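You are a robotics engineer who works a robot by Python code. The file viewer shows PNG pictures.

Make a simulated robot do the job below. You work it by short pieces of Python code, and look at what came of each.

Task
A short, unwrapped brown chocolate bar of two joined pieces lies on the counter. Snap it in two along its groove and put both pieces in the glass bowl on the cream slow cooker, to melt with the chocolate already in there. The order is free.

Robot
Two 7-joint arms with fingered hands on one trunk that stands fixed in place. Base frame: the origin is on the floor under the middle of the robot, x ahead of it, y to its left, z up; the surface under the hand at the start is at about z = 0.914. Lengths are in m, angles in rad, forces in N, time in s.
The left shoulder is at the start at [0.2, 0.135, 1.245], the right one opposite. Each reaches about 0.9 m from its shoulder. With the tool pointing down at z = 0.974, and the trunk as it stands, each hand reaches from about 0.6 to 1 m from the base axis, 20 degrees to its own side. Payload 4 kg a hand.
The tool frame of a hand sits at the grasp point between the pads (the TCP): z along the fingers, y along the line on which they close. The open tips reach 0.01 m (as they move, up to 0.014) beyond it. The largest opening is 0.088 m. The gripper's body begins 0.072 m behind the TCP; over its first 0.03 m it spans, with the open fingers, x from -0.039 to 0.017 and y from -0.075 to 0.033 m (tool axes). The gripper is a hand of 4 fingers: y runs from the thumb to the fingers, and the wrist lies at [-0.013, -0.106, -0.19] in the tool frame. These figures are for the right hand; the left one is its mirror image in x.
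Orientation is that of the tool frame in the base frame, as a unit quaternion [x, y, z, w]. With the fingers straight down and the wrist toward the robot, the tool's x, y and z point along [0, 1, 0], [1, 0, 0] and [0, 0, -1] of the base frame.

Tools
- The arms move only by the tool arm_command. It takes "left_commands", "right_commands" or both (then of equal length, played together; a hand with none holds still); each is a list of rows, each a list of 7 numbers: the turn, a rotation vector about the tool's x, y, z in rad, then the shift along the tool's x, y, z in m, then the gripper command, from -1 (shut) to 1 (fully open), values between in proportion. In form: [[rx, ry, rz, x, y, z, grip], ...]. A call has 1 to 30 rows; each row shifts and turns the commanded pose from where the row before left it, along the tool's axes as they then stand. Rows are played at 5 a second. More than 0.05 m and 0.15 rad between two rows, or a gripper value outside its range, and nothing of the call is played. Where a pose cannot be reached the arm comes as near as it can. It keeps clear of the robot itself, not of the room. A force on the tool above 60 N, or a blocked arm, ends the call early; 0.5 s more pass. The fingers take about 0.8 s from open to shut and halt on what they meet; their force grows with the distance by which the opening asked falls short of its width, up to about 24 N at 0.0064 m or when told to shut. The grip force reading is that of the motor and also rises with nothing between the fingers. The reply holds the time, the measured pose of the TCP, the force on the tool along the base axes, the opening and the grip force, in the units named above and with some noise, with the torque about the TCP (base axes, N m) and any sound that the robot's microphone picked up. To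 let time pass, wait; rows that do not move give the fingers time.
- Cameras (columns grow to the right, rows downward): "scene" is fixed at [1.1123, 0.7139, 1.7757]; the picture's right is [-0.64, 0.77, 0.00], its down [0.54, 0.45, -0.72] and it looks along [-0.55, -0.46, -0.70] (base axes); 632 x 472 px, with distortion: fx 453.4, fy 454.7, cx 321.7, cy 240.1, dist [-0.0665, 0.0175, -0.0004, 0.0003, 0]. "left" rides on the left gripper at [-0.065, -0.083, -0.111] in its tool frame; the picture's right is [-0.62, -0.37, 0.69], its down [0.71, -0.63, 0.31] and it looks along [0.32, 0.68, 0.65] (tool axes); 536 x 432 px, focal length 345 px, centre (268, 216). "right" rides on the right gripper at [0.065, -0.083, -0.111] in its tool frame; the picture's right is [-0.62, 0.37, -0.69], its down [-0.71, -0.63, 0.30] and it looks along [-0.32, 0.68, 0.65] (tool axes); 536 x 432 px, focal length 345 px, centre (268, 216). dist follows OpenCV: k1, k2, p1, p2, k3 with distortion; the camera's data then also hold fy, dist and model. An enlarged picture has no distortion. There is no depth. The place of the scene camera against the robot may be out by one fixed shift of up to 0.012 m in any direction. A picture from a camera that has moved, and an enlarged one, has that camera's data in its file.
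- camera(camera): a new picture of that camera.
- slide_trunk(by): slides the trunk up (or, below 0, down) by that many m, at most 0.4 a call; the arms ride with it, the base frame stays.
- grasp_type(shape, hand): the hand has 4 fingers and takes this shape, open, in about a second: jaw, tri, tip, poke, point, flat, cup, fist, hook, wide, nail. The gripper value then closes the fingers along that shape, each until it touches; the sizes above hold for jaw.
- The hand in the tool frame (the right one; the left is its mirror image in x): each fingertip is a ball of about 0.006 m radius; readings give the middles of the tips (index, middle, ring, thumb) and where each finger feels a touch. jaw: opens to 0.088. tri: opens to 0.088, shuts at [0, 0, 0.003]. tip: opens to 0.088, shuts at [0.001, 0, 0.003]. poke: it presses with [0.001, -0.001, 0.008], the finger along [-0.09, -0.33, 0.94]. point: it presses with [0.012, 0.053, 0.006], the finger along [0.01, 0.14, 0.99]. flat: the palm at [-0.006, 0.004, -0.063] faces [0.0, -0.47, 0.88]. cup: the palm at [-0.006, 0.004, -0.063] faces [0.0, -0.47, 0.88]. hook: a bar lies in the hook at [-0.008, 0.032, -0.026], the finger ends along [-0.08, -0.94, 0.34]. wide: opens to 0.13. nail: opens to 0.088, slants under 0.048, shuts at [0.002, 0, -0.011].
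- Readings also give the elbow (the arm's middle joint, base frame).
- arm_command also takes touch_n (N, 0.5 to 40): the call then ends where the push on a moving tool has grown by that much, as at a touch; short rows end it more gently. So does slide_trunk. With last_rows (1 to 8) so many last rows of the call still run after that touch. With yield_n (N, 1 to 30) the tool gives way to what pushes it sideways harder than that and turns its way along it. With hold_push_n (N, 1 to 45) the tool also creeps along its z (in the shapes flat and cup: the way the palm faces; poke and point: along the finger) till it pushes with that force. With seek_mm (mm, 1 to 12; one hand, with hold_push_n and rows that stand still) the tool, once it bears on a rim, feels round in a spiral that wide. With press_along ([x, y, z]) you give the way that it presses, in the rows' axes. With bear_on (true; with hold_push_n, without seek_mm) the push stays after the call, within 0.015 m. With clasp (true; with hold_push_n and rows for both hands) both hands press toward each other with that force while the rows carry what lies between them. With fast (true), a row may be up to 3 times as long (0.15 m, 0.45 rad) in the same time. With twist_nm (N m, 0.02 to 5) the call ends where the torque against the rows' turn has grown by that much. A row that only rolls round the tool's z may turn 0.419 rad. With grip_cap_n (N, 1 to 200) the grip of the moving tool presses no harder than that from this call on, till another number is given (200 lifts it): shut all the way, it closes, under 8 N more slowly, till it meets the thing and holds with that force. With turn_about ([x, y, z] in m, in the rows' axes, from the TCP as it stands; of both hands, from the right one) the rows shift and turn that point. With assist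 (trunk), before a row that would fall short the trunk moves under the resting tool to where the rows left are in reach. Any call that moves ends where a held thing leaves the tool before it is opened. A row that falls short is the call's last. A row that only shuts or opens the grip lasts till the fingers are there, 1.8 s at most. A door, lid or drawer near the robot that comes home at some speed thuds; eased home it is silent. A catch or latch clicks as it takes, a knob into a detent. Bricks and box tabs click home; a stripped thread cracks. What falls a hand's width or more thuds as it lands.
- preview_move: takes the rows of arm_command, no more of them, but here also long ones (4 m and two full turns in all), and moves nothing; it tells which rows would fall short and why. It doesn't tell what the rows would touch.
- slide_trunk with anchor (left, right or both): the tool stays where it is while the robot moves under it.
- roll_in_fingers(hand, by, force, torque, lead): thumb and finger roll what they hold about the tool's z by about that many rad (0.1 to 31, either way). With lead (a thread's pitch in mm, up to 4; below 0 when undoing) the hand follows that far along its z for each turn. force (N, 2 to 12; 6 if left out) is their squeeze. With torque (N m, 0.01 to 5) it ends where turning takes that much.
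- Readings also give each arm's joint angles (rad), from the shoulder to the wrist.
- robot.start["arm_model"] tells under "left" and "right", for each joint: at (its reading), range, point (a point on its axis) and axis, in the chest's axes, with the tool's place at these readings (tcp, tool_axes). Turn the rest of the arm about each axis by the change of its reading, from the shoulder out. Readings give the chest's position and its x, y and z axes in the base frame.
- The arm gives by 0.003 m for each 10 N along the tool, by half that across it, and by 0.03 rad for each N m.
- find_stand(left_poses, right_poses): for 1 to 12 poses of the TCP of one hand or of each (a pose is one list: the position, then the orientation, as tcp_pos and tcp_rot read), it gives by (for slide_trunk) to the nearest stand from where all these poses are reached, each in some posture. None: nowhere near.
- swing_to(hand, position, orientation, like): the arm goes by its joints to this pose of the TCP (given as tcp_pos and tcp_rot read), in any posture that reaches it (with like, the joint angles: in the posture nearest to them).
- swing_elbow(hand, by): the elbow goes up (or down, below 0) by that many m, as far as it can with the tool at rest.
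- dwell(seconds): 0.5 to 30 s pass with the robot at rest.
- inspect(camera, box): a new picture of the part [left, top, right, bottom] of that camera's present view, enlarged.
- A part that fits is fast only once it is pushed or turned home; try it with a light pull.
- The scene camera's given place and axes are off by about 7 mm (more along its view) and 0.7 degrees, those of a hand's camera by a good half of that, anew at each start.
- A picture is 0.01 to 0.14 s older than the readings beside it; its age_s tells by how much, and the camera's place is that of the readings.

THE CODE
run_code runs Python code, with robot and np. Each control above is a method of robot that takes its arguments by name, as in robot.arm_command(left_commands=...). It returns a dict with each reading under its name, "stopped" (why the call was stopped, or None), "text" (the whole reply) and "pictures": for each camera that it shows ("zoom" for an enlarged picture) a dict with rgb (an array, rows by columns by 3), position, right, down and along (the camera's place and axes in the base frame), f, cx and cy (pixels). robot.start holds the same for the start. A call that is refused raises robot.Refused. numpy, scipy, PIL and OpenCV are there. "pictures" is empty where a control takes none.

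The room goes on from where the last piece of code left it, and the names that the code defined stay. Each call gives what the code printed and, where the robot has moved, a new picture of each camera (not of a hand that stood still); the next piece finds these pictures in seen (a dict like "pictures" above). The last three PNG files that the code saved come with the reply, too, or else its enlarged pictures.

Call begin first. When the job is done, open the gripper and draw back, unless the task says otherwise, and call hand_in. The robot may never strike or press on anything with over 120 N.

Request:
begin()

```text
The code runs in /workdir/runs/start0.
time_s: 0.0
left_tcp_pos: [0.4467, 0.4583, 1.3069]
left_tcp_rot: [0.707, 0.707, -0.002, 0.0]
left_force: [-0.2, -1.4, -0.4]
left_ft_torque: [-0.01, -0.02, 0.01]
left_opening: 0.0876
left_gripper_force: 0.0
left_shape: jaw
left_fingertips: [[-0.0045, 0.0485, 0.0016], [0.0099, 0.0499, 0.0031], [0.0233, 0.05, -0.0007], [-0.0011, -0.0497, 0.0009]]
left_joint angles: [-0.726, -0.646, -1.405, 1.96, -0.258, 0.808, -0.674]
left_elbow: [0.063, 0.306, 1.5342]
right_tcp_pos: [0.6222, -0.0236, 1.3991]
right_tcp_rot: [0.707, 0.707, -0.001, -0.001]
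right_force: [1.0, 0.0, 0.8]
right_ft_torque: [-0.01, 0.0, 0.0]
right_opening: 0.0873
right_gripper_force: 0.0
right_shape: jaw
right_fingertips: [[0.0047, 0.0491, 0.0019], [-0.0091, 0.0497, 0.0026], [-0.0232, 0.05, 0.0003], [0.0003, -0.0501, 0.0008]]
right_joint angles: [-0.112, -0.079, 0.176, 1.815, -0.227, 0.792, 0.401]
right_elbow: [0.2082, -0.1293, 1.6097]
trunk travel left (down, up): [-0.7, 0.07]
chest position: [0.2003, 0.0002, 1.2441]
chest axes: [[1.0, -0.0002, -0.0009], [0.0002, 1.0, -0.0004], [0.0009, 0.0004, 1.0]]
at 0 s; pictures: scene, right, left
```

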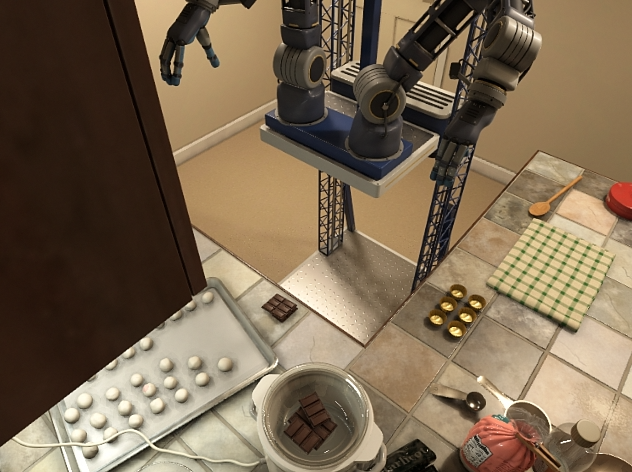

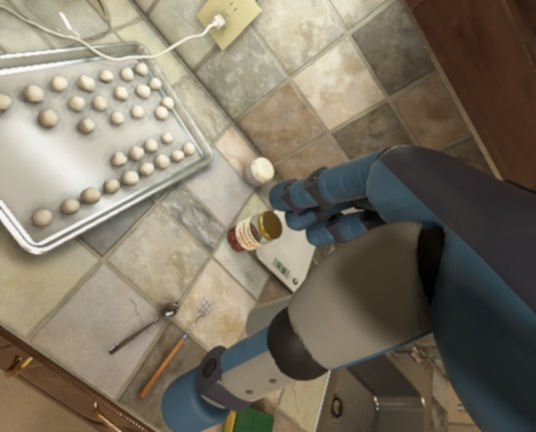

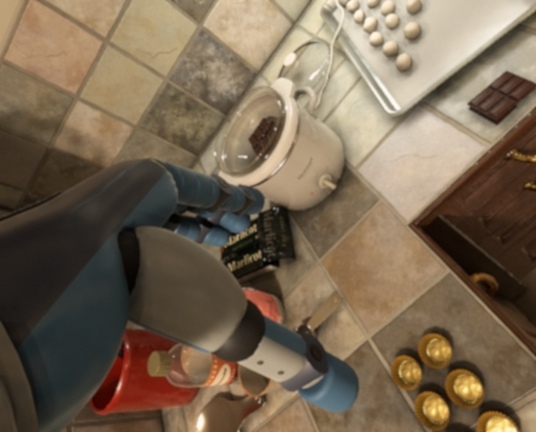

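```python
import numpy as np
from PIL import Image
for k,v in robot.start.items():
    if k not in('pictures','text'): print(k, v)
for c,p in robot.start['pictures'].items():
    print(c,{k:v for k,v in p.items() if k!='rgb'})
z1=robot.inspect(camera='scene',box=[240,275,320,335])
z2=robot.inspect(camera='scene',box=[230,340,406,472])
z3=robot.inspect(camera='left',box=[446,50,536,140])
for z in (z1,z2,z3): print({k:v for k,v in z['pictures']['zoom'].items() if k!='rgb'}, z['pictures']['zoom']['rgb'].shape)
```

```text
stopped None
time_s 0.0
left_tcp_pos [0.4467, 0.4583, 1.3069]
left_tcp_rot [0.707, 0.707, -0.002, 0.0]
left_force [-0.2, -1.4, -0.4]
left_ft_torque [-0.01, -0.02, 0.01]
left_opening 0.0876
left_gripper_force 0.0
left_shape jaw
left_fingertips [[-0.0045, 0.0485, 0.0016], [0.0099, 0.0499, 0.0031], [0.0233, 0.05, -0.0007], [-0.0011, -0.0497, 0.0009]]
left_joint angles [-0.726, -0.646, -1.405, 1.96, -0.258, 0.808, -0.674]
left_elbow [0.063, 0.306, 1.5342]
right_tcp_pos [0.6222, -0.0236, 1.3991]
right_tcp_rot [0.707, 0.707, -0.001, -0.001]
right_force [1.0, 0.0, 0.8]
right_ft_torque [-0.01, 0.0, 0.0]
right_opening 0.0873
right_gripper_force 0.0
right_shape jaw
right_fingertips [[0.0047, 0.0491, 0.0019], [-0.0091, 0.0497, 0.0026], [-0.0232, 0.05, 0.0003], [0.0003, -0.0501, 0.0008]]
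right_joint angles [-0.112, -0.079, 0.176, 1.815, -0.227, 0.792, 0.401]
right_elbow [0.2082, -0.1293, 1.6097]
trunk travel left (down, up) [-0.7, 0.07]
chest position [0.2003, 0.0002, 1.2441]
chest axes [[1.0, -0.0002, -0.0009], [0.0002, 1.0, -0.0004], [0.0009, 0.0004, 1.0]]
arm_model {'left': {'at': [-0.72553, -0.64525, -1.40551, 1.96018, -0.25796, 0.80774, -0.67335], 'range': [[-2.16421, 2.16421], [-1.46608, 2.05949], [-2.56563, 2.56563], [0.03491, 2.56563], [-2.86234, 2.86234], [-2.00713, 2.00713], [-3.00197, 3.00197]], 'point': [[-0.001, 0.1346, -0.1495], [-0.0012, 0.1345, 0.0005], [-0.0499, 0.1777, 0.0869], [-0.1358, 0.3023, 0.2921], [-0.0519, 0.3712, 0.2992], [0.1366, 0.4692, 0.2534], [0.1788, 0.4692, 0.1976]], 'axis': [[-0.0009, -0.0004, 1.0], [0.6635, 0.7482, 0.0009], [0.4507, -0.3987, -0.7987], [-0.48, 0.6461, -0.5934], [-0.8674, -0.4507, 0.2109], [-0.4976, 0.7819, -0.3755], [-0.6026, -0.0002, 0.798]], 'slides': [False, False, False, False, False, False, False], 'tcp': [0.2427, 0.4566, 0.0637], 'tool_axes': [[0.0001, 1.0, 0.0004], [1.0, -0.0001, 0.001], [0.001, 0.0004, -1.0]]}, 'right': {'at': [-0.1117, -0.07784, 0.17663, 1.81444, -0.22672, 0.79238, 0.4009], 'range': [[-2.16421, 2.16421], [-1.46608, 2.05949], [-2.56563, 2.56563], [0.03491, 2.56563], [-2.86234, 2.86234], [-2.00713, 2.00713], [-3.00197, 3.00197]], 'point': [[-0.001, -0.1354, -0.1496], [-0.0012, -0.1355, 0.0004], [-0.0096, -0.1364, 0.1082], [0.006, -0.1282, 0.3626], [0.1085, -0.0976, 0.3822], [0.3142, -0.0372, 0.3463], [0.3564, -0.0372, 0.2904]], 'axis': [[0.0009, 0.0004, -1.0], [-0.1115, 0.9938, 0.0003], [-0.0781, -0.009, 0.9969], [-0.2839, 0.9588, -0.0136], [0.9463, 0.2778, -0.1652], [-0.3113, 0.9208, -0.2348], [0.6026, 0.0002, -0.7981]], 'slides': [False, False, False, False, False, False, False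], 'tcp': [0.4203, -0.0245, 0.1566], 'tool_axes': [[0.0001, 1.0, 0.0003], [1.0, -0.0001, 0.0009], [0.0009, 0.0003, -1.0]]}}
scene {'position': array([1.1123, 0.7139, 1.7757]), 'right': array([-0.6402,  0.7682,  0.    ]), 'down': array([ 0.536 ,  0.4467, -0.7163]), 'along': array([-0.5503, -0.4586, -0.6978]), 'f': 453.4, 'cx': 321.7, 'cy': 240.1, 'fy': 454.7, 'dist': array([-0.0665,  0.0175, -0.0004,  0.0003,  0.    ]), 'model': 'radial', 'age_s': 0.082}
right {'position': array([0.5394, 0.0407, 1.5105]), 'right': array([ 0.3688, -0.6208,  0.6918]), 'down': array([-0.6309, -0.7138, -0.3043]), 'along': array([ 0.6826, -0.3241, -0.6549]), 'f': 345.4, 'cx': 268.0, 'cy': 216.0, 'age_s': 0.106}
left {'position': array([0.3625, 0.3926, 1.4177]), 'right': array([-0.37  , -0.6206, -0.6914]), 'down': array([-0.6294,  0.7148, -0.3048]), 'along': array([ 0.6834,  0.3224, -0.655 ]), 'f': 345.4, 'cx': 268.0, 'cy': 216.0, 'age_s': 0.092}
{'position': array([1.1123, 0.7139, 1.7757]), 'right': array([-0.6402,  0.7682,  0.    ]), 'down': array([ 0.536 ,  0.4467, -0.7163]), 'along': array([-0.5503, -0.4586, -0.6978]), 'f': 3546.1, 'cx': 643.9, 'cy': -272.1, 'age_s': 0.082} (472, 632, 3)
{'position': array([1.1123, 0.7139, 1.7757]), 'right': array([-0.6402,  0.7682,  0.    ]), 'down': array([ 0.536 ,  0.4467, -0.7163]), 'along': array([-0.5503, -0.4586, -0.6978]), 'f': 1575.3, 'cx': 329.1, 'cy': -347.5, 'age_s': 0.082} (472, 632, 3)
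{'position': array([0.3625, 0.3926, 1.4177]), 'right': array([-0.37  , -0.6206, -0.6914]), 'down': array([-0.6294,  0.7148, -0.3048]), 'along': array([ 0.6834,  0.3224, -0.655 ]), 'f': 1657.9, 'cx': -750.4, 'cy': 796.8, 'age_s': 0.092} (432, 536, 3)
at 0 s; pictures: 002_zoom.png, 003_zoom.png, 004_zoom.png
```

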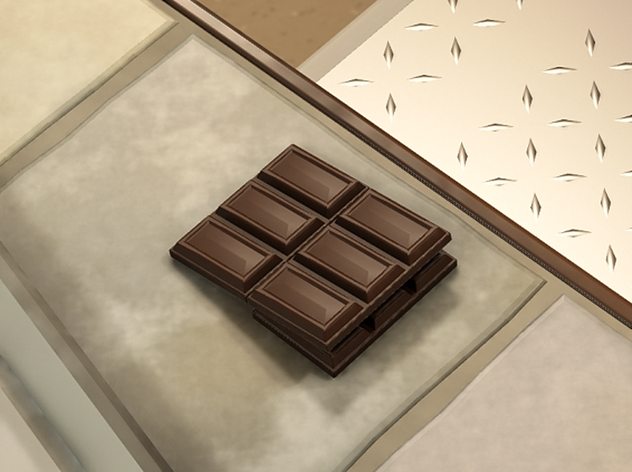

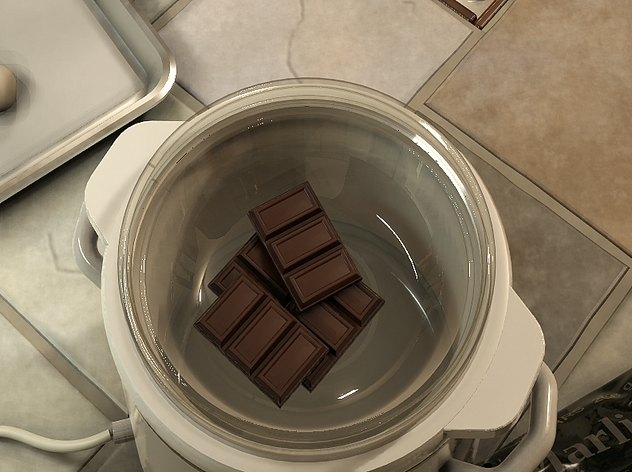

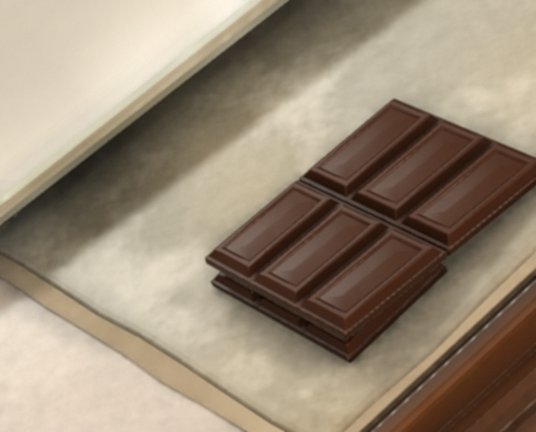

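```python
import cv2
from scipy.spatial.transform import Rotation as R
np.set_printoptions(precision=4,suppress=True)
def ray(p,u,v):
    if 'dist' in p:
        K=np.array([[p['f'],0,p['cx']],[0,p.get('fy',p['f']),p['cy']],[0,0,1]])
        x,y=cv2.undistortPoints(np.array([[[u,v]]],float),K,np.array(p['dist']))[0,0]
    else:
        x=(u-p['cx'])/p['f']; y=(v-p['cy'])/p['f']
    d=np.array(p['along'])+x*np.array(p['right'])+y*np.array(p['down'])
    return np.array(p['position']),d/np.linalg.norm(d)
def onz(p,u,v,z):
    o,d=ray(p,u,v); return o+d*(z-o[2])/d[2]
def tri(*obs):
    A=np.zeros((3,3));b=np.zeros(3);rs=[]
    for p,u,v in obs:
        o,d=ray(p,u,v);M=np.eye(3)-np.outer(d,d);A+=M;b+=M@o;rs.append((o,M))
    X=np.linalg.solve(A,b)
    return X,[round(float(np.linalg.norm(M@(X-o))),4) for o,M in rs]
def proj(p,X):
    d=np.array(X)-p['position'];z=d@p['along'];x=d@p['right']/z;y=d@p['down']/z
    if 'dist' in p:
        k1,k2,p1,p2,k3=p['dist'];r2=x*x+y*y;s=1+k1*r2+k2*r2*r2
        x,y=x*s+2*p1*x*y+p2*(r2+2*x*x),y*s+p1*(r2+2*y*y)+2*p2*x*y
    return np.array([p['cx']+p['f']*x,p['cy']+p.get('fy',p['f'])*y])
Z1=z1['pictures']['zoom'];Z2=z2['pictures']['zoom'];Z3=z3['pictures']['zoom']
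for a,b in [((169,252),(393,100)),((328,346),(206,259)),((451,236),(347,334)),((334,376),(211,284)),((457,262),(351,360)),((246,297),(299,179)),((369,187),(447,251))]:
    print(tri((Z1,*a),(Z3,*b)), onz(Z1,*a,0.926), onz(Z3,*b,0.926))
S=robot.start['pictures']['scene']
for uv in [(365,347),(205,235),(538,151),(275,365),(215,280)]: print(uv,onz(S,*uv,0.914))
L=robot.start['pictures']['left']
print(onz(L,413,226,0.914), tri((S,365,347),(L,413,226)))
print(tri((S,311,420),(L,264,135)))
```

```text
(array([0.7041, 0.191 , 0.9241]), [0.0018, 0.0018]) [0.7049 0.1901 0.926 ] [0.7019 0.1937 0.926 ]
(array([0.7037, 0.2562, 0.9351]), [0.0012, 0.0012]) [0.6993 0.25   0.926 ] [0.7096 0.2549 0.926 ]
(array([0.6515, 0.2564, 0.9349]), [0.0009, 0.0009]) [0.6466 0.2507 0.926 ] [0.6564 0.2548 0.926 ]
(array([0.7044, 0.2583, 0.923 ]), [0.0012, 0.0012]) [0.7059 0.2586 0.926 ] [0.7018 0.2604 0.926 ]
(array([0.6513, 0.2585, 0.9236]), [0.0012, 0.0012]) [0.6527 0.2585 0.926 ] [0.6494 0.2603 0.926 ]
(array([0.7039, 0.2232, 0.9298]), [0.0015, 0.0015]) [0.702  0.2193 0.926 ] [0.7059 0.2235 0.926 ]
(array([0.6513, 0.2239, 0.9306]), [0.0018, 0.0018]) [0.6487 0.2191 0.926 ] [0.6533 0.2241 0.926 ]
(365, 347) [0.6301 0.4362 0.914 ]
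(205, 235) [ 0.6241 -0.1135  0.914 ]
(538, 151) [-0.3894  0.4423  0.914 ]
(275, 365) [0.7893 0.3149 0.914 ]
(215, 280) [0.714  0.0335 0.914 ]
[0.6317 0.4362 0.914 ] (array([0.6309, 0.4363, 0.9152]), [0.0003, 0.0003])
(array([0.8798, 0.495 , 1.0604]), [0.0021, 0.0021])
at 0 s; pictures: none, as the robot has not moved
```

```python
for z in (1.3,1.37,1.45):
    print(z,[onz(S,*uv,z) for uv in [(206,288),(192,300),(0,445)]])
Rr=robot.start['pictures']['right']
for z in (1.3,1.37,1.45):
    print(z,[onz(Rr,*uv,z) for uv in [(405,0),(500,178),(536,185)]])
a=robot.inspect(camera='left',box=[200,60,360,220])
b=robot.inspect(camera='scene',box=[140,0,560,315])
c=robot.inspect(camera='scene',box=[258,290,302,324])
```

```text
1.3 [array([0.9098, 0.3398, 1.3   ]), array([0.9354, 0.3415, 1.3   ]), array([1.1932, 0.3382, 1.3   ])]
1.37 [array([0.9396, 0.3949, 1.37  ]), array([0.9615, 0.3963, 1.37  ]), array([1.1813, 0.3935, 1.37  ])]
1.45 [array([0.9737, 0.4578, 1.45  ]), array([0.9912, 0.459 , 1.45  ]), array([1.1677, 0.4567, 1.45  ])]
1.3 [array([ 1.8934, -0.0965,  1.3   ]), array([ 1.8819, -0.849 ,  1.3   ]), array([ 2.9162, -1.6786,  1.3   ])]
1.37 [array([ 1.4431, -0.0509,  1.37  ]), array([ 1.4355, -0.5532,  1.37  ]), array([ 2.1258, -1.1068,  1.37  ])]
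1.45 [array([0.9285, 0.0013, 1.45  ]), array([ 0.9253, -0.215 ,  1.45  ]), array([ 1.2225, -0.4534,  1.45  ])]
at 0 s; pictures: 005_zoom.png, 006_zoom.png, 007_zoom.png
```

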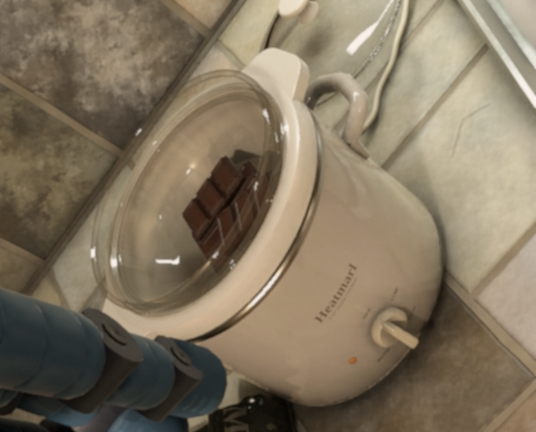

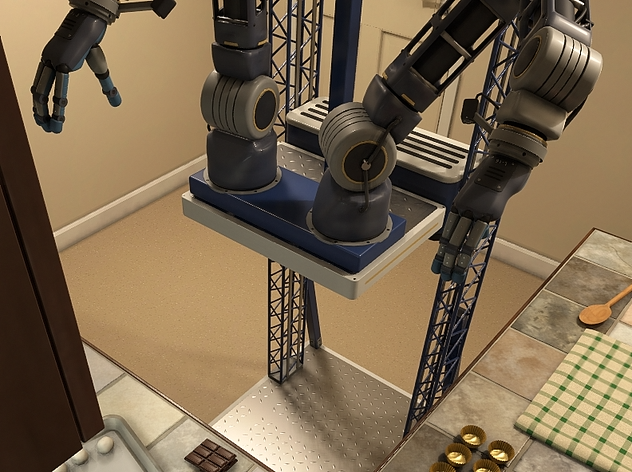

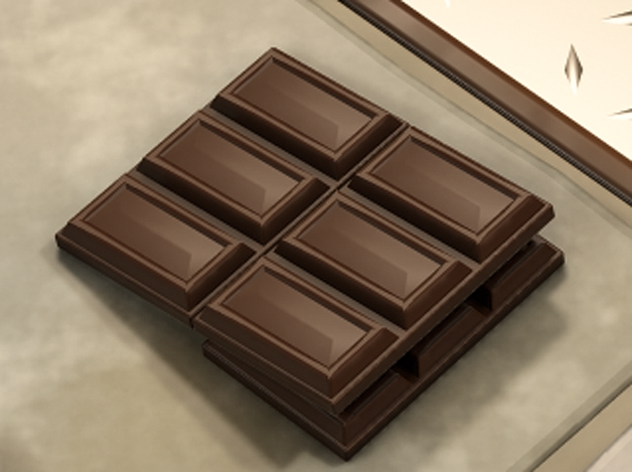

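```python
st=dict(robot.start)
def upd(r):
    for k,v in r.items():
        if k not in ('pictures','text'): st[k]=v
    return r
def pose(h): return np.array(st[h+'_tcp_pos']),R.from_quat(st[h+'_tcp_rot'])
def Rax(y,z):
    z=np.array(z,float);z/=np.linalg.norm(z);y=np.array(y,float);y-=z*(y@z);y/=np.linalg.norm(y)
    return R.from_matrix(np.c_[np.cross(y,z),y,z])
DOWN=Rax([1,0,0],[0,0,-1])
def rx(d): return R.from_euler('x',d,degrees=True)
def ry(d): return R.from_euler('y',d,degrees=True)
def rz(d): return R.from_euler('z',d,degrees=True)
grip={'left':1.0,'right':1.0}
def mkrows(p0,R0,p1,R1,g,step=0.04,astep=0.12,n=None):
    rv=(R0.inv()*R1).as_rotvec();d=np.array(p1)-p0
    if n is None: n=max(1,int(np.ceil(max(np.linalg.norm(d)/step,np.linalg.norm(rv)/astep))))
    rows=[];Rc=R0
    for i in range(n):
        rows.append([*(rv/n),*Rc.inv().apply(d/n),g]);Rc=Rc*R.from_rotvec(rv/n)
    return [[float(x) for x in r] for r in rows]
def show(h):
    p,Q=pose(h);m=Q.as_matrix()
    print(h,'p',p,'y',m[:,1].round(3),'z',m[:,2].round(3),'F',st[h+'_force'],'T',st[h+'_ft_torque'],'open',st[h+'_opening'],'gf',st[h+'_gripper_force'],'elbow',st[h+'_elbow'],'q',st[h+'_joint angles'])
def go(h,p1,R1=None,g=None,step=0.04,astep=0.12,quiet=False,**kw):
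    p0,R0=pose(h)
    if R1 is None:R1=R0
    if g is not None: grip[h]=g
    rows=mkrows(p0,R0,p1,R1,grip[h],step,astep)
    for i in range(0,len(rows),30):
        r=upd(robot.arm_command(**{h+'_commands':rows[i:i+30]},**kw))
        if r['stopped']: print('STOP',r['stopped']);break
    if not quiet: show(h)
    return r
def prev(h,p1,R1):
    p0,R0=pose(h)
    r=robot.preview_move(**{h+'_commands':mkrows(p0,R0,p1,R1,grip[h],0.08,0.2)})
    print(r['text'])
def P(p,Q): return [*map(float,p),*map(float,Q.as_quat())]
prev('left',[0.66,0.25,1.03],DOWN)
for t in (0,30,45,60,80):
    print(t,'L',robot.find_stand(left_poses=[P([0.678,0.245,0.95],rx(-t)*DOWN)])['text'])
    print(t,'R',robot.find_stand(right_poses=[P([0.678,0.20,0.95],rx(t)*DOWN)])['text'])
print((rx(30)*DOWN).as_matrix())
for yaw in (0,30,45,60):
  for t in (0,30):
    Q=rz(yaw)*ry(-t)*DOWN
    print(yaw,t,robot.find_stand(right_poses=[P([0.87,0.49,1.12],Q)])['text'],robot.find_stand(left_poses=[P([0.87,0.49,1.12],Q)])['text'])
```

```text
every row is in reach
left fingertips at the last pose, as now bent (base frame): [[0.707, 0.245, 1.029], [0.708, 0.259, 1.028], [0.708, 0.273, 1.031], [0.608, 0.25, 1.03]]
0 L by: 0.0
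0 R by: 0.0
30 L by: 0.0
30 R by: 0.0
45 L by: 0.0
45 R by: 0.0
60 L by: 0.0
60 R by: 0.0
80 L by: 0.0
80 R by: 0.0
[[ 0.     1.     0.   ]
 [ 0.866  0.     0.5  ]
 [ 0.5    0.    -0.866]]
0 0 by: None by: None
0 30 by: None by: 0.0
30 0 by: None by: None
30 30 by: None by: 0.0
45 0 by: None by: None
45 30 by: None by: 0.0
60 0 by: None by: None
60 30 by: None by: 0.0
at 0 s; pictures: scene
```

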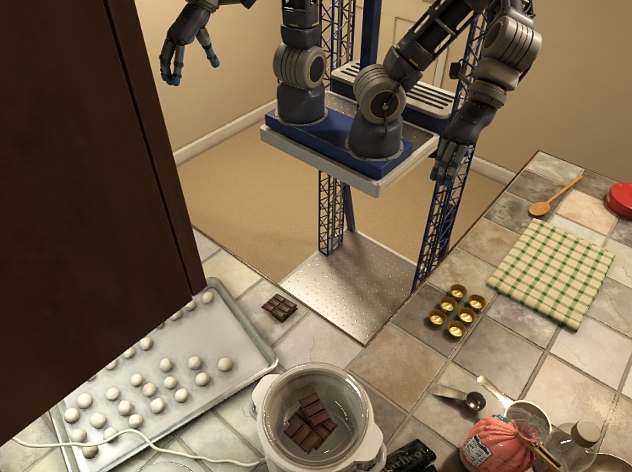

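```python
go('left',[0.62,0.30,1.15],DOWN)
go('left',[0.66,0.27,1.03],DOWN)
a=robot.camera(camera='left')['pictures']['left']
uv=proj(a,[0.678,0.224,0.93]);print(uv)
A1=robot.inspect(camera='left',box=[int(uv[0]-87),int(uv[1]-70),int(uv[0]+87),int(uv[1]+70)])['pictures']['zoom']
```

```text
left p [0.6181 0.2983 1.1501] y [1. 0. 0.] z [ 0.     0.003 -1.   ] F [-0.4, -0.1, 0.1] T [-0.04, 0.0, 0.02] open 0.0876 gf 0.0 elbow [0.2793, 0.2868, 1.5595] q [-1.89, -0.424, -2.269, 2.224, -0.304, 0.054, -0.225]
left p [0.6603 0.2707 1.0311] y [ 1.     0.    -0.001] z [-0.001  0.004 -1.   ] F [0.1, 0.1, 0.2] T [0.0, 0.02, 0.01] open 0.0876 gf 0.1 elbow [0.3738, 0.3486, 1.482] q [-2.164, -0.778, -2.431, 2.182, 0.501, -0.307, -1.098]
[426.487  236.2856]
at 4 s; pictures: scene, left, 039_zoom.png
```

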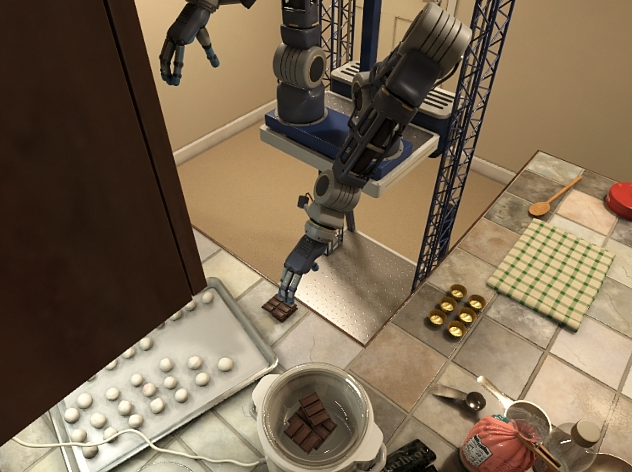

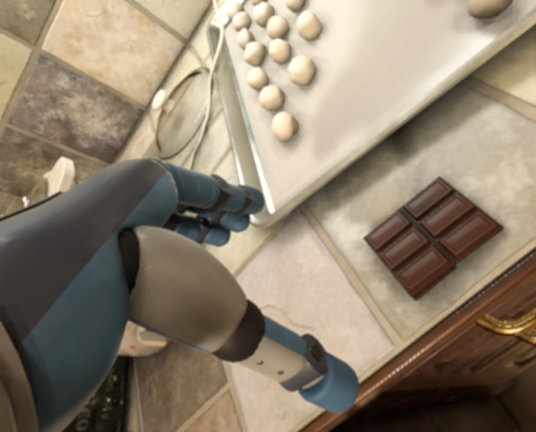

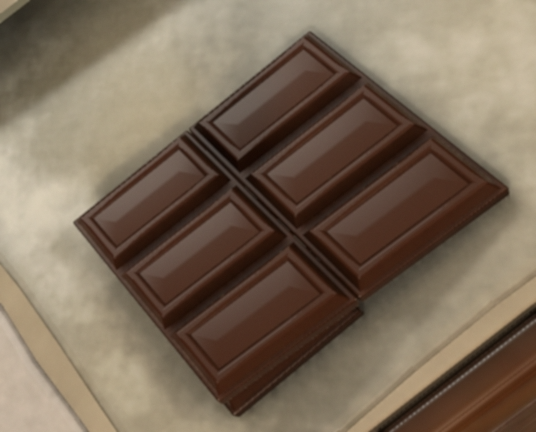

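```python
def zoom(cam,X,w=87):
    a=robot.camera(camera=cam)['pictures'][cam]
    uv=proj(a,X);H,W=a['rgb'].shape[:2];h=w*H/W
    u=min(max(uv[0],w),W-w);v=min(max(uv[1],h),H-h)
    return robot.inspect(camera=cam,box=[int(u-w),int(v-h),int(u+w),int(v+h)])['pictures']['zoom']
Q=ry(-30)*DOWN
prev('left',[0.64,0.28,0.99],Q)
go('left',[0.64,0.28,0.99],Q)
A2=zoom('left',[0.678,0.224,0.925],90)
```

```text
every row is in reach
left fingertips at the last pose, as now bent (base frame): [[0.683, 0.275, 1.013], [0.685, 0.289, 1.013], [0.683, 0.303, 1.015], [0.597, 0.28, 0.964]]
left p [0.6413 0.2802 0.9883] y [0.862 0.003 0.507] z [ 0.507 -0.005 -0.862] F [-0.8, 0.3, 0.0] T [0.0, 0.02, 0.0] open 0.0878 gf 0.1 elbow [0.2787, 0.4868, 1.2881] q [-1.705, -1.396, -2.232, 2.354, -0.333, -0.867, -1.121]
at 6 s; pictures: scene, left, 044_zoom.png
```

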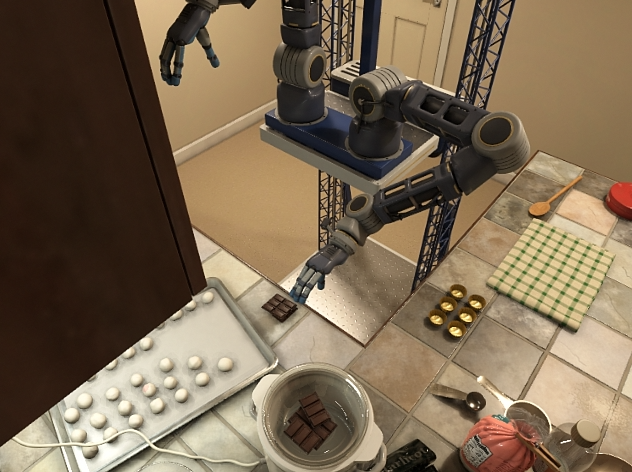

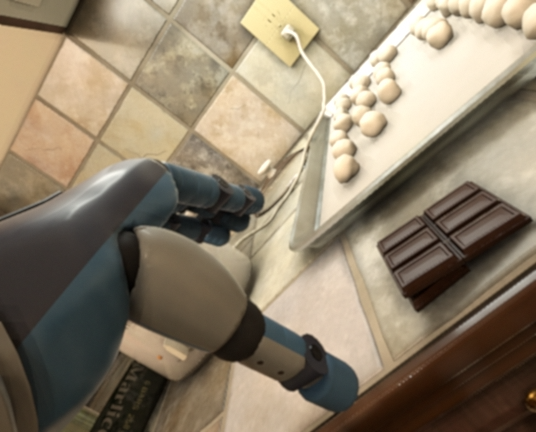

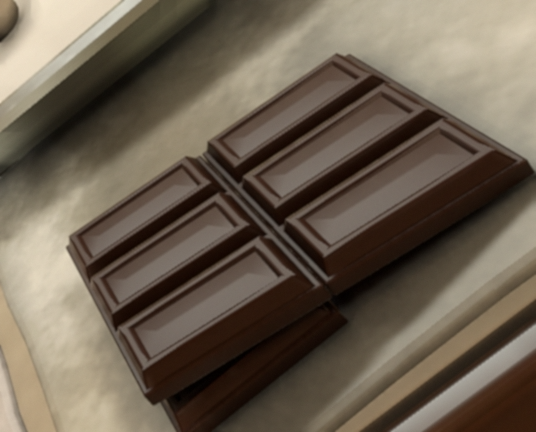

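```python
pts={'farlow':((309,31),(348,55)),'nearlow':((508,189),(527,161)),'nearhigh':((222,400),(147,393)),'farhigh':((74,222),(67,246)),'propnear_bot':((364,312),(347,322)),'nearlow_bot':((509,196),(533,171)),'groove_near':((355,296),(330,289)),'celltop':((300,249),(263,238)),'celltop2':((437,141),(442,119))}
for k,(a,b) in pts.items(): print(k,tri((A1,*a),(A2,*b)))
print(tri((A1,309,31),(A2,348,55),(Z1,169,252),(Z3,393,100)))
print(tri((A1,222,400),(A2,147,393),(Z1,451,236),(Z3,347,334)))
print(tri((A1,74,222),(A2,67,246),(Z1,328,346),(Z3,206,259)))
print(tri((A1,508,189),(A2,527,161),(Z1,292,144)))
```

```text
farlow (array([0.7093, 0.1918, 0.9185]), [0.0008, 0.0008])
nearlow (array([0.6567, 0.192 , 0.9181]), [0.0007, 0.0007])
nearhigh (array([0.6562, 0.2561, 0.9305]), [0.0009, 0.0009])
farhigh (array([0.7087, 0.2562, 0.9305]), [0.0008, 0.0008])
propnear_bot (array([0.6572, 0.2265, 0.9156]), [0.001, 0.001])
nearlow_bot (array([0.6562, 0.1927, 0.9165]), [0.0005, 0.0005])
groove_near (array([0.6585, 0.2247, 0.9215]), [0.0006, 0.0006])
celltop (array([0.6695, 0.2256, 0.9286]), [0.0012, 0.0012])
celltop2 (array([0.6703, 0.1937, 0.9229]), [0.0009, 0.0009])
(array([0.7044, 0.1916, 0.9236]), [0.0015, 0.0024, 0.0026, 0.0011])
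(array([0.6526, 0.2556, 0.9342]), [0.0026, 0.0006, 0.0013, 0.0016])
(array([0.7044, 0.2556, 0.9342]), [0.002, 0.0011, 0.0013, 0.0016])
(array([0.6522, 0.1918, 0.9252]), [0.0018, 0.003, 0.0023])
at 6 s; pictures: none, as the robot has not moved
```

```python
def pokeR(h,yaw,lean=0):
    f=np.array([-0.09 if h=='right' else 0.09,-0.33,0.94]);f/=np.linalg.norm(f)
    v=DOWN.apply(f);t=np.array([0,0,-1.]);ax=np.cross(v,t)
    Q=R.from_rotvec(ax/np.linalg.norm(ax)*np.arccos(v@t))*DOWN
    return rz(yaw)*ry(-lean)*Q
QL=pokeR('left',-55);QR=pokeR('right',55)
prev('left',[0.68,0.29,1.02],QL)
go('left',[0.65,0.29,1.04])
go('left',[0.68,0.29,1.02],QL)
r=upd(robot.grasp_type(shape='poke',hand='left'));print(r['text'])
r=upd(robot.grasp_type(shape='poke',hand='right'));print(r['text'])
prev('right',[0.66,0.12,1.08],QR)
```

```text
every row is in reach
left fingertips at the last pose, as now bent (base frame): [[0.702, 0.249, 1.036], [0.714, 0.256, 1.034], [0.725, 0.264, 1.036], [0.651, 0.328, 1.004]]
left p [0.6505 0.289  1.0418] y [0.863 0.005 0.505] z [ 0.505 -0.002 -0.863] F [-0.5, 0.0, -0.1] T [0.0, 0.02, 0.01] open 0.0878 gf 0.1 elbow [0.2703, 0.4793, 1.3432] q [-1.681, -1.244, -2.129, 2.379, -0.213, -0.791, -1.077]
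left p [0.6779 0.2913 1.0194] y [ 0.552 -0.764  0.335] z [ 0.117 -0.326 -0.938] F [0.4, -0.5, 0.0] T [-0.01, 0.0, -0.03] open 0.0878 gf 0.0 elbow [0.3121, 0.4773, 1.2848] q [-1.789, -1.424, -1.97, 1.658, -0.307, 0.709, -1.426]
time_s: 10.2
left_tcp_pos: [0.6782, 0.2912, 1.0195]
left_tcp_rot: [0.939, 0.296, 0.007, 0.176]
left_force: [0.2, 0.1, -0.1]
left_ft_torque: [-0.02, -0.02, 0.03]
left_opening: 0.0
left_gripper_force: 0.1
left_shape: poke
left_fingertips: [[-0.0015, 0.0047, 0.0038], [0.0072, -0.0013, -0.0372], [0.0213, -0.0061, -0.0402], [-0.0112, 0.0015, -0.032]]
left_joint angles: [-1.789, -1.424, -1.97, 1.66, -0.307, 0.705, -1.424]
left_elbow: [0.3124, 0.4764, 1.2841]
right_tcp_pos: [0.6221, -0.0236, 1.3994]
right_tcp_rot: [0.707, 0.707, -0.002, 0.0]
right_force: [0.5, 0.5, -0.1]
right_ft_torque: [0.05, -0.03, 0.0]
right_opening: 0.0876
right_gripper_force: 0.1
right_shape: jaw
right_fingertips: [[0.0047, 0.0491, 0.0019], [-0.0091, 0.0497, 0.0026], [-0.0232, 0.05, 0.0003], [0.0003, -0.0501, 0.0008]]
right_joint angles: [-0.112, -0.079, 0.176, 1.819, -0.227, 0.791, 0.401]
right_elbow: [0.2054, -0.1286, 1.6045]
trunk travel left (down, up): [-0.7, 0.07]
chest position: [0.2012, 0.0008, 1.245]
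chest axes: [[1.0, 0.0, -0.0013], [0.0, 1.0, -0.0005], [0.0013, 0.0005, 1.0]]
time_s: 11.8
left_tcp_pos: [0.6782, 0.2912, 1.0195]
left_tcp_rot: [0.939, 0.296, 0.007, 0.175]
left_force: [-0.3, 0.7, -0.6]
left_ft_torque: [-0.03, -0.02, 0.01]
left_opening: 0.0
left_gripper_force: 0.1
left_shape: poke
left_fingertips: [[-0.0019, -0.0016, 0.0022], [0.0068, -0.0026, -0.0392], [0.0211, -0.0051, -0.0461], [-0.0052, -0.0028, -0.0348]]
left_joint angles: [-1.789, -1.424, -1.97, 1.66, -0.307, 0.705, -1.424]
left_elbow: [0.3124, 0.4764, 1.2841]
right_tcp_pos: [0.6221, -0.0236, 1.3994]
right_tcp_rot: [0.707, 0.707, -0.001, -0.001]
right_force: [0.0, 0.3, -0.3]
right_ft_torque: [0.0, 0.02, -0.01]
right_opening: 0.0
right_gripper_force: 0.1
right_shape: poke
right_fingertips: [[0.0013, 0.0043, 0.0042], [-0.0068, -0.0028, -0.035], [-0.0207, -0.0055, -0.0432], [0.0105, 0.0023, -0.0316]]
right_joint angles: [-0.112, -0.079, 0.176, 1.819, -0.227, 0.791, 0.401]
right_elbow: [0.2054, -0.1286, 1.6045]
trunk travel left (down, up): [-0.7, 0.07]
chest position: [0.2012, 0.0008, 1.245]
chest axes: [[1.0, 0.0, -0.0013], [0.0, 1.0, -0.0005], [0.0013, 0.0005, 1.0]]
every row is in reach
right fingertips at the last pose, as now bent (base frame): [[0.662, 0.124, 1.079], [0.66, 0.102, 1.113], [0.669, 0.089, 1.118], [0.65, 0.116, 1.113]]
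at 12 s; pictures: scene, right, left
```

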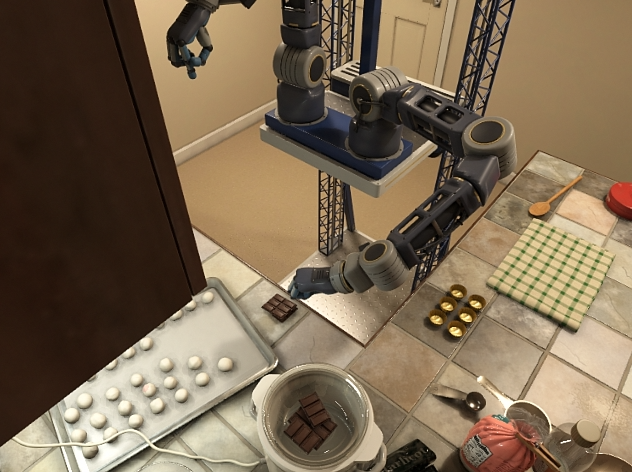

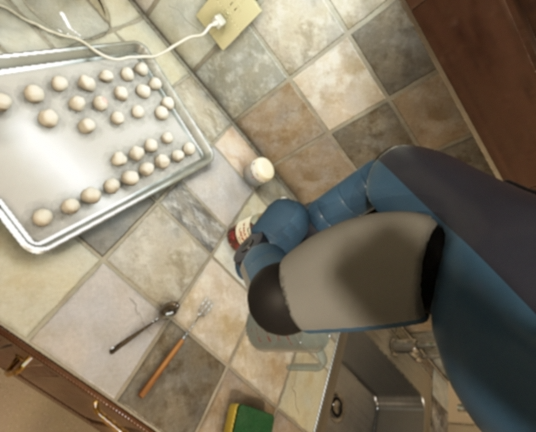

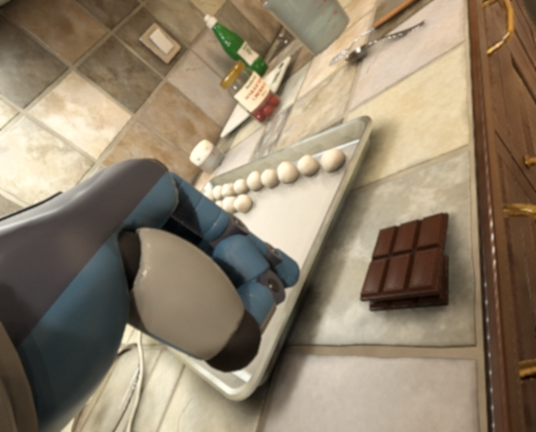

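```python
go('right',[0.66,0.12,1.08],QR)
go('right',[0.68,0.17,0.99],QR)
A3=zoom('left',[0.68,0.224,0.925],80)
B1=zoom('right',[0.68,0.224,0.925],100)
print(st['right_fingertips'],st['left_fingertips'])
```

```text
right p [0.6619 0.1194 1.0808] y [0.549 0.767 0.333] z [ 0.121  0.321 -0.939] F [0.2, -0.9, 0.0] T [0.01, -0.02, 0.0] open 0.0 gf 0.0 elbow [0.4932, -0.291, 1.3849] q [0.588, 1.127, 1.157, 2.1, 0.387, -0.267, -1.463]
right p [0.6774 0.1694 0.9885] y [0.554 0.765 0.329] z [ 0.114  0.322 -0.94 ] F [-0.1, 0.9, 0.3] T [0.01, -0.02, -0.01] open 0.0 gf 0.0 elbow [0.5413, -0.2505, 1.2966] q [0.421, 1.388, 1.073, 1.932, 0.272, -0.367, -1.501]
[[0.0017, -0.0007, 0.002], [-0.007, -0.0026, -0.0396], [-0.0215, -0.0059, -0.0468], [0.0053, -0.002, -0.0357]] [[-0.0017, 0.0004, 0.0015], [0.0068, -0.0026, -0.0392], [0.0211, -0.0051, -0.0461], [-0.0052, -0.0028, -0.0348]]
at 16 s; pictures: scene, right, 056_zoom.png, 058_zoom.png
```

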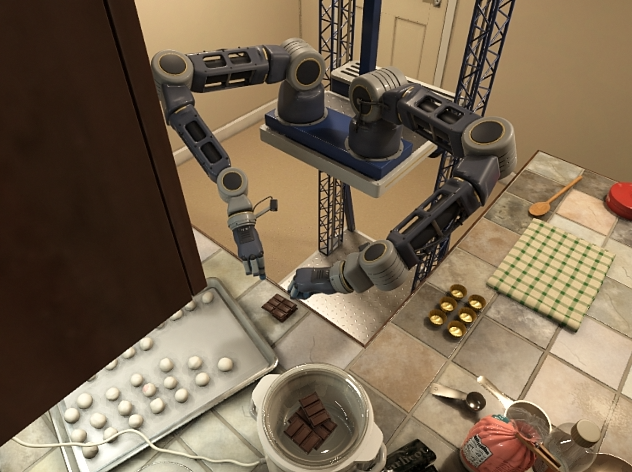

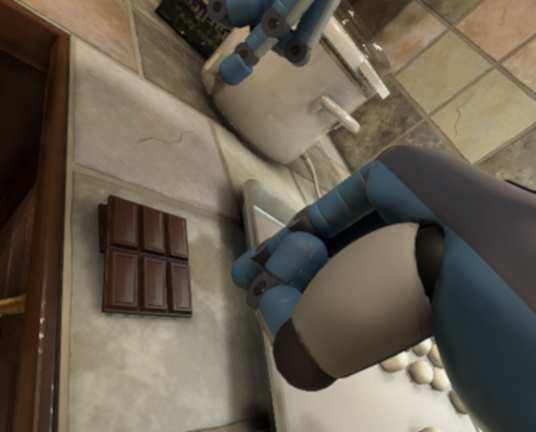

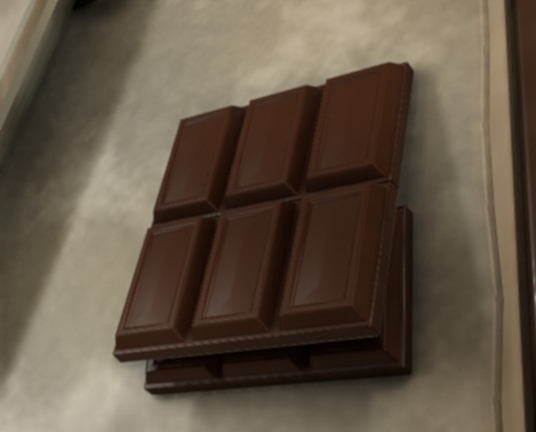

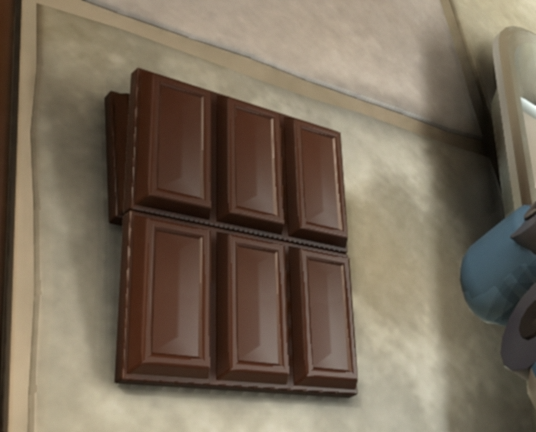

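```python
print('B1 low bottom',onz(B1,115,383,0.914),onz(B1,357,395,0.914))
print('B1 prop bottom',onz(B1,109,222,0.914),onz(B1,105,96,0.914))
print('B1 high top',onz(B1,137,69,0.9295))
print('A3 prop bottom',onz(A3,146,393,0.914),onz(A3,411,374,0.914))
print('A3 high bottom',onz(A3,117,361,0.9262),onz(A3,382,337,0.9262))
print('A2 low bottom',onz(A2,533,171,0.914),onz(A2,347,322,0.914))
print('A1 low bottom',onz(A1,509,196,0.914),onz(A1,364,312,0.914),onz(A1,237,416,0.914))
print('Z1 prop', onz(Z1,334,376,0.914),onz(Z1,457,266,0.914))
# fingertip check
for h,pp in (('right',B1),):
    p,Q=pose(h);t=p+Q.apply(st[h+'_fingertips'][0]);print(t,proj(pp,t),0.006*pp['f']/((t-pp['position'])@pp['along']))
```

```text
B1 low bottom [0.6488 0.1863 0.914 ] [0.706  0.1877 0.914 ]
B1 prop bottom [0.6484 0.2219 0.914 ] [0.6481 0.2559 0.914 ]
B1 high top [0.647  0.2516 0.9295]
A3 prop bottom [0.7125 0.2535 0.914 ] [0.6579 0.2544 0.914 ]
A3 high bottom [0.711  0.2524 0.9262] [0.6567 0.2537 0.9262]
A2 low bottom [0.6591 0.1928 0.914 ] [0.6591 0.2276 0.914 ]
A1 low bottom [0.657 0.192 0.914] [0.6578 0.2257 0.914 ] [0.6581 0.2588 0.914 ]
Z1 prop [0.7001 0.2521 0.914 ] [0.6473 0.2531 0.914 ]
[0.6758 0.1705 0.9865] [503.5369 290.7138] 36.32556905966507
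at 16 s; pictures: none, as the robot has not moved
```

```python
def tipw(h,i=0):
    p,Q=pose(h);return p+Q.apply(st[h+'_fingertips'][i])
def gotip(h,t,Q,**kw):
    return go(h,np.array(t)-Q.apply(st[h+'_fingertips'][0]),Q,**kw)
gotip('right',[0.680,0.199,0.95],QR,step=0.015)
gotip('right',[0.680,0.199,0.942],QR,step=0.004,touch_n=3)
gotip('left',[0.680,0.249,0.965],QL,step=0.015)
gotip('left',[0.680,0.249,0.951],QL,step=0.004,touch_n=3)
print(tipw('right'),tipw('left'))
C=[0.68,0.224,0.935]
A4=zoom('left',C,110);B2=zoom('right',C,110);Z4=zoom('scene',C,36)
```

```text
right p [0.6812 0.1986 0.9534] y [0.554 0.765 0.329] z [ 0.114  0.322 -0.94 ] F [-0.4, 0.6, 0.1] T [0.01, 0.0, 0.0] open 0.0 gf 0.0 elbow [0.5503, -0.22, 1.2574] q [0.335, 1.484, 1.052, 1.836, 0.225, -0.391, -1.497]
right p [0.6817 0.199  0.9445] y [0.554 0.766 0.327] z [ 0.113  0.32  -0.941] F [0.4, 0.9, 0.1] T [0.02, -0.01, 0.01] open 0.0 gf 0.0 elbow [0.5503, -0.2247, 1.2489] q [0.335, 1.504, 1.047, 1.819, 0.208, -0.386, -1.497]
left p [0.6818 0.2521 0.9642] y [ 0.556 -0.764  0.326] z [ 0.112 -0.32  -0.941] F [0.2, -0.4, 0.0] T [0.01, -0.01, 0.01] open 0.0 gf 0.1 elbow [0.3387, 0.4692, 1.2654] q [-1.873, -1.443, -2.084, 1.703, -0.222, 0.557, -1.524]
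left p [0.6806 0.2486 0.9543] y [ 0.556 -0.764  0.326] z [ 0.112 -0.32  -0.941] F [-0.3, 0.0, 0.3] T [0.03, 0.04, 0.0] open 0.0 gf 0.0 elbow [0.3376, 0.4685, 1.2579] q [-1.881, -1.461, -2.101, 1.695, -0.211, 0.546, -1.55]
[0.68   0.2004 0.9427] [0.6796 0.2469 0.9532]
at 21 s; pictures: scene, right, left, 065_zoom.png, 067_zoom.png, 069_zoom.png
```

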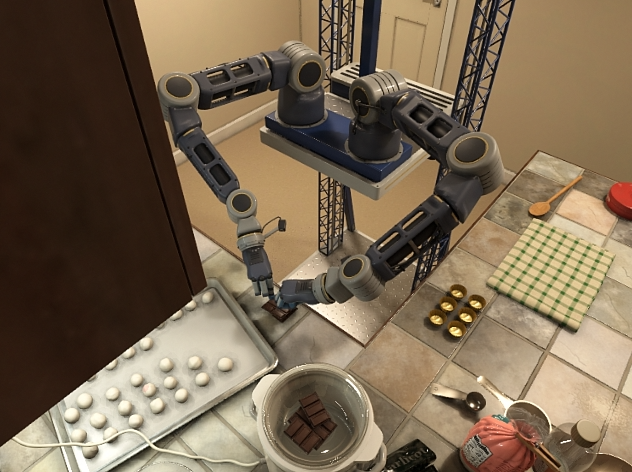

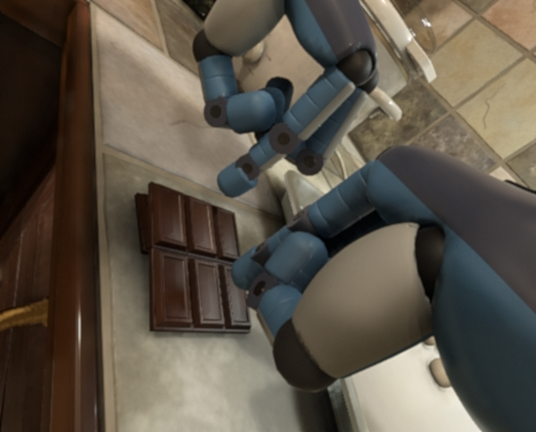

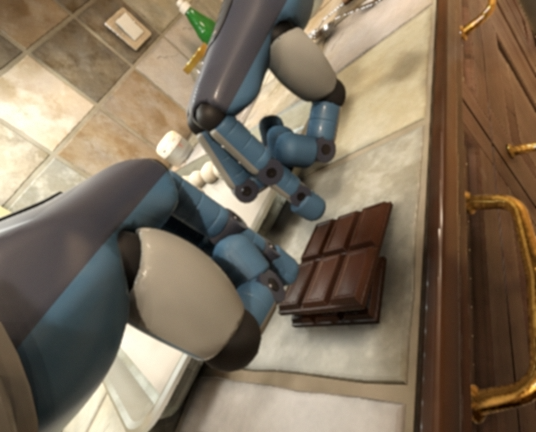

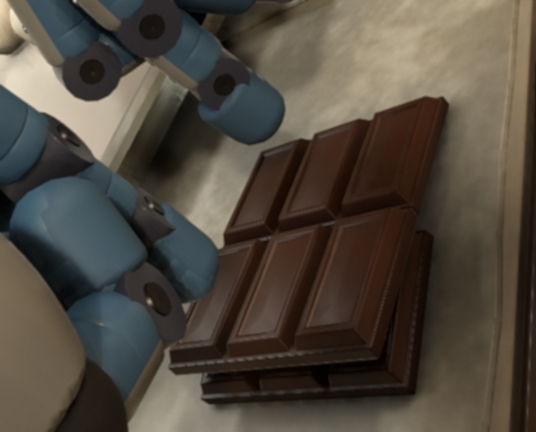

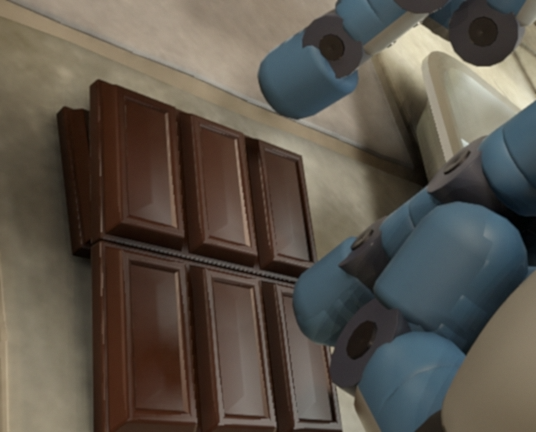

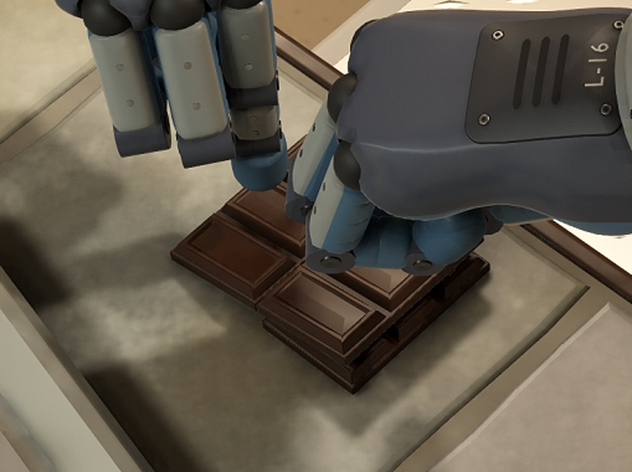

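```python
from scipy.optimize import least_squares
def corr(p,e):
    M=np.c_[p['right'],p['down'],p['along']]
    U,_,Vt=np.linalg.svd(M);M=U@Vt
    q=dict(p);q['position']=np.array(p['position'])+M@e[:3];M2=M@R.from_rotvec(e[3:]).as_matrix()
    q['right'],q['down'],q['along']=M2.T;return q
tR,tL=tipw('right'),tipw('left')
obs=[('left',A1,{'flt':(309,31),'nlt':(508,189),'nlb':(509,196),'nht':(222,400),'fht':(74,222),'Pnlb':(364,312),'Pnhb':(237,416)}),
('left',A2,{'flt':(348,55),'nlt':(527,161),'nlb':(533,171),'nht':(147,393),'nhb':(153,404),'fht':(67,246),'Pnlb':(347,322)}),
('left',A3,{'fhb':(117,361),'nhb':(382,337),'Pfhb':(146,393),'Pnhb':(411,374),'nlt':(408,62),'Pnlb':(412,211)}),
('left',A4,{'fhb':(171,373),'nhb':(379,361),'Pfhb':(203,404),'Pnhb':(415,393),'nlt':(443,96),'Pnlb':(433,236),'tR':(252,111),'tL':(180,262)}),
('left',Z3,{'flt':(393,100),'fht':(206,259),'nht':(347,334),'Pnhb':(351,361)}),
('right',B1,{'nlb':(115,383),'flb':(357,395),'Pnlb':(109,222),'Pnhb':(105,96),'nht':(137,69)}),
('right',B2,{'nht':(97,81),'Pnhb':(57,112),'Pnlb':(72,255),'tL':(291,85),'tR':(333,305)}),
('scene',Z1,{'flt':(169,252),'fht':(328,346),'nht':(451,236),'nlt':(292,144),'Pfhb':(334,377),'Pnht':(457,262)}),
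('scene',Z4,{'flt':(170,252),'Pfhb':(352,394),'tR':(260,165)})]
def model(x,k):
    W,Lh,tb,bx,by,yaw,tilt,px,py,pyaw,z0=x[:11]
    if k=='tR':return tR
    if k=='tL':return tL
    if k[0]=='P':
        k=k[1:];return np.array([px,py,z0])+rz(pyaw).apply([W/2*(1 if k[0]=='f' else -1),Lh/2*(1 if k[1]=='h' else -1),tb*(k[2]=='t')])
    return np.array([bx,by,z0])+(rz(yaw)*rx(tilt)).apply([W/2*(1 if k[0]=='f' else -1),2*Lh*(k[1]=='h'),tb*(k[2]=='t')])
ci={'left':11,'right':17,'scene':23}
def res(x):
    r=[]
    for c,p,o in obs:
        q=corr(p,x[ci[c]:ci[c]+6])
        for k,uv in o.items():
            X=model(x,k);s=2+p['f']*(0.0012 if k[0]=='t' else 0.0005)/np.linalg.norm(X-q['position'])
            r+=list((proj(q,X)-uv)/s)
    for c,s in (('left',0.55),('right',0.55),('scene',1.2)):
        e=x[ci[c]:ci[c]+6];r+=list(e[:3]/(0.005*s))+list(e[3:]/(0.008*s))
    r.append((x[10]-0.914)/0.004)
    return np.array(r)
x0=np.r_[0.053,0.033,0.003,0.68,0.192,0,10,0.68,0.242,0,0.914,np.zeros(18)]
sol=least_squares(res,x0,x_scale='jac');X=sol.x
print(X[:11],np.sqrt(np.mean(sol.fun**2)));print(X[11:].reshape(3,6))
E={c:X[i:i+6] for c,i in ci.items()}
```

```text
[ 0.0543  0.0336  0.0024  0.6798  0.1899  0.1774  9.5028  0.6797  0.2411
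 -0.0844  0.9141] 0.7320907027606004
[[ 0.0012 -0.0006 -0.0081 -0.0093 -0.0039 -0.0038]
 [ 0.0003 -0.0012  0.0056 -0.0016  0.0026  0.0019]
 [-0.0003  0.0012 -0.0036 -0.0038 -0.0006 -0.005 ]]
at 21 s; pictures: none, as the robot has not moved
```

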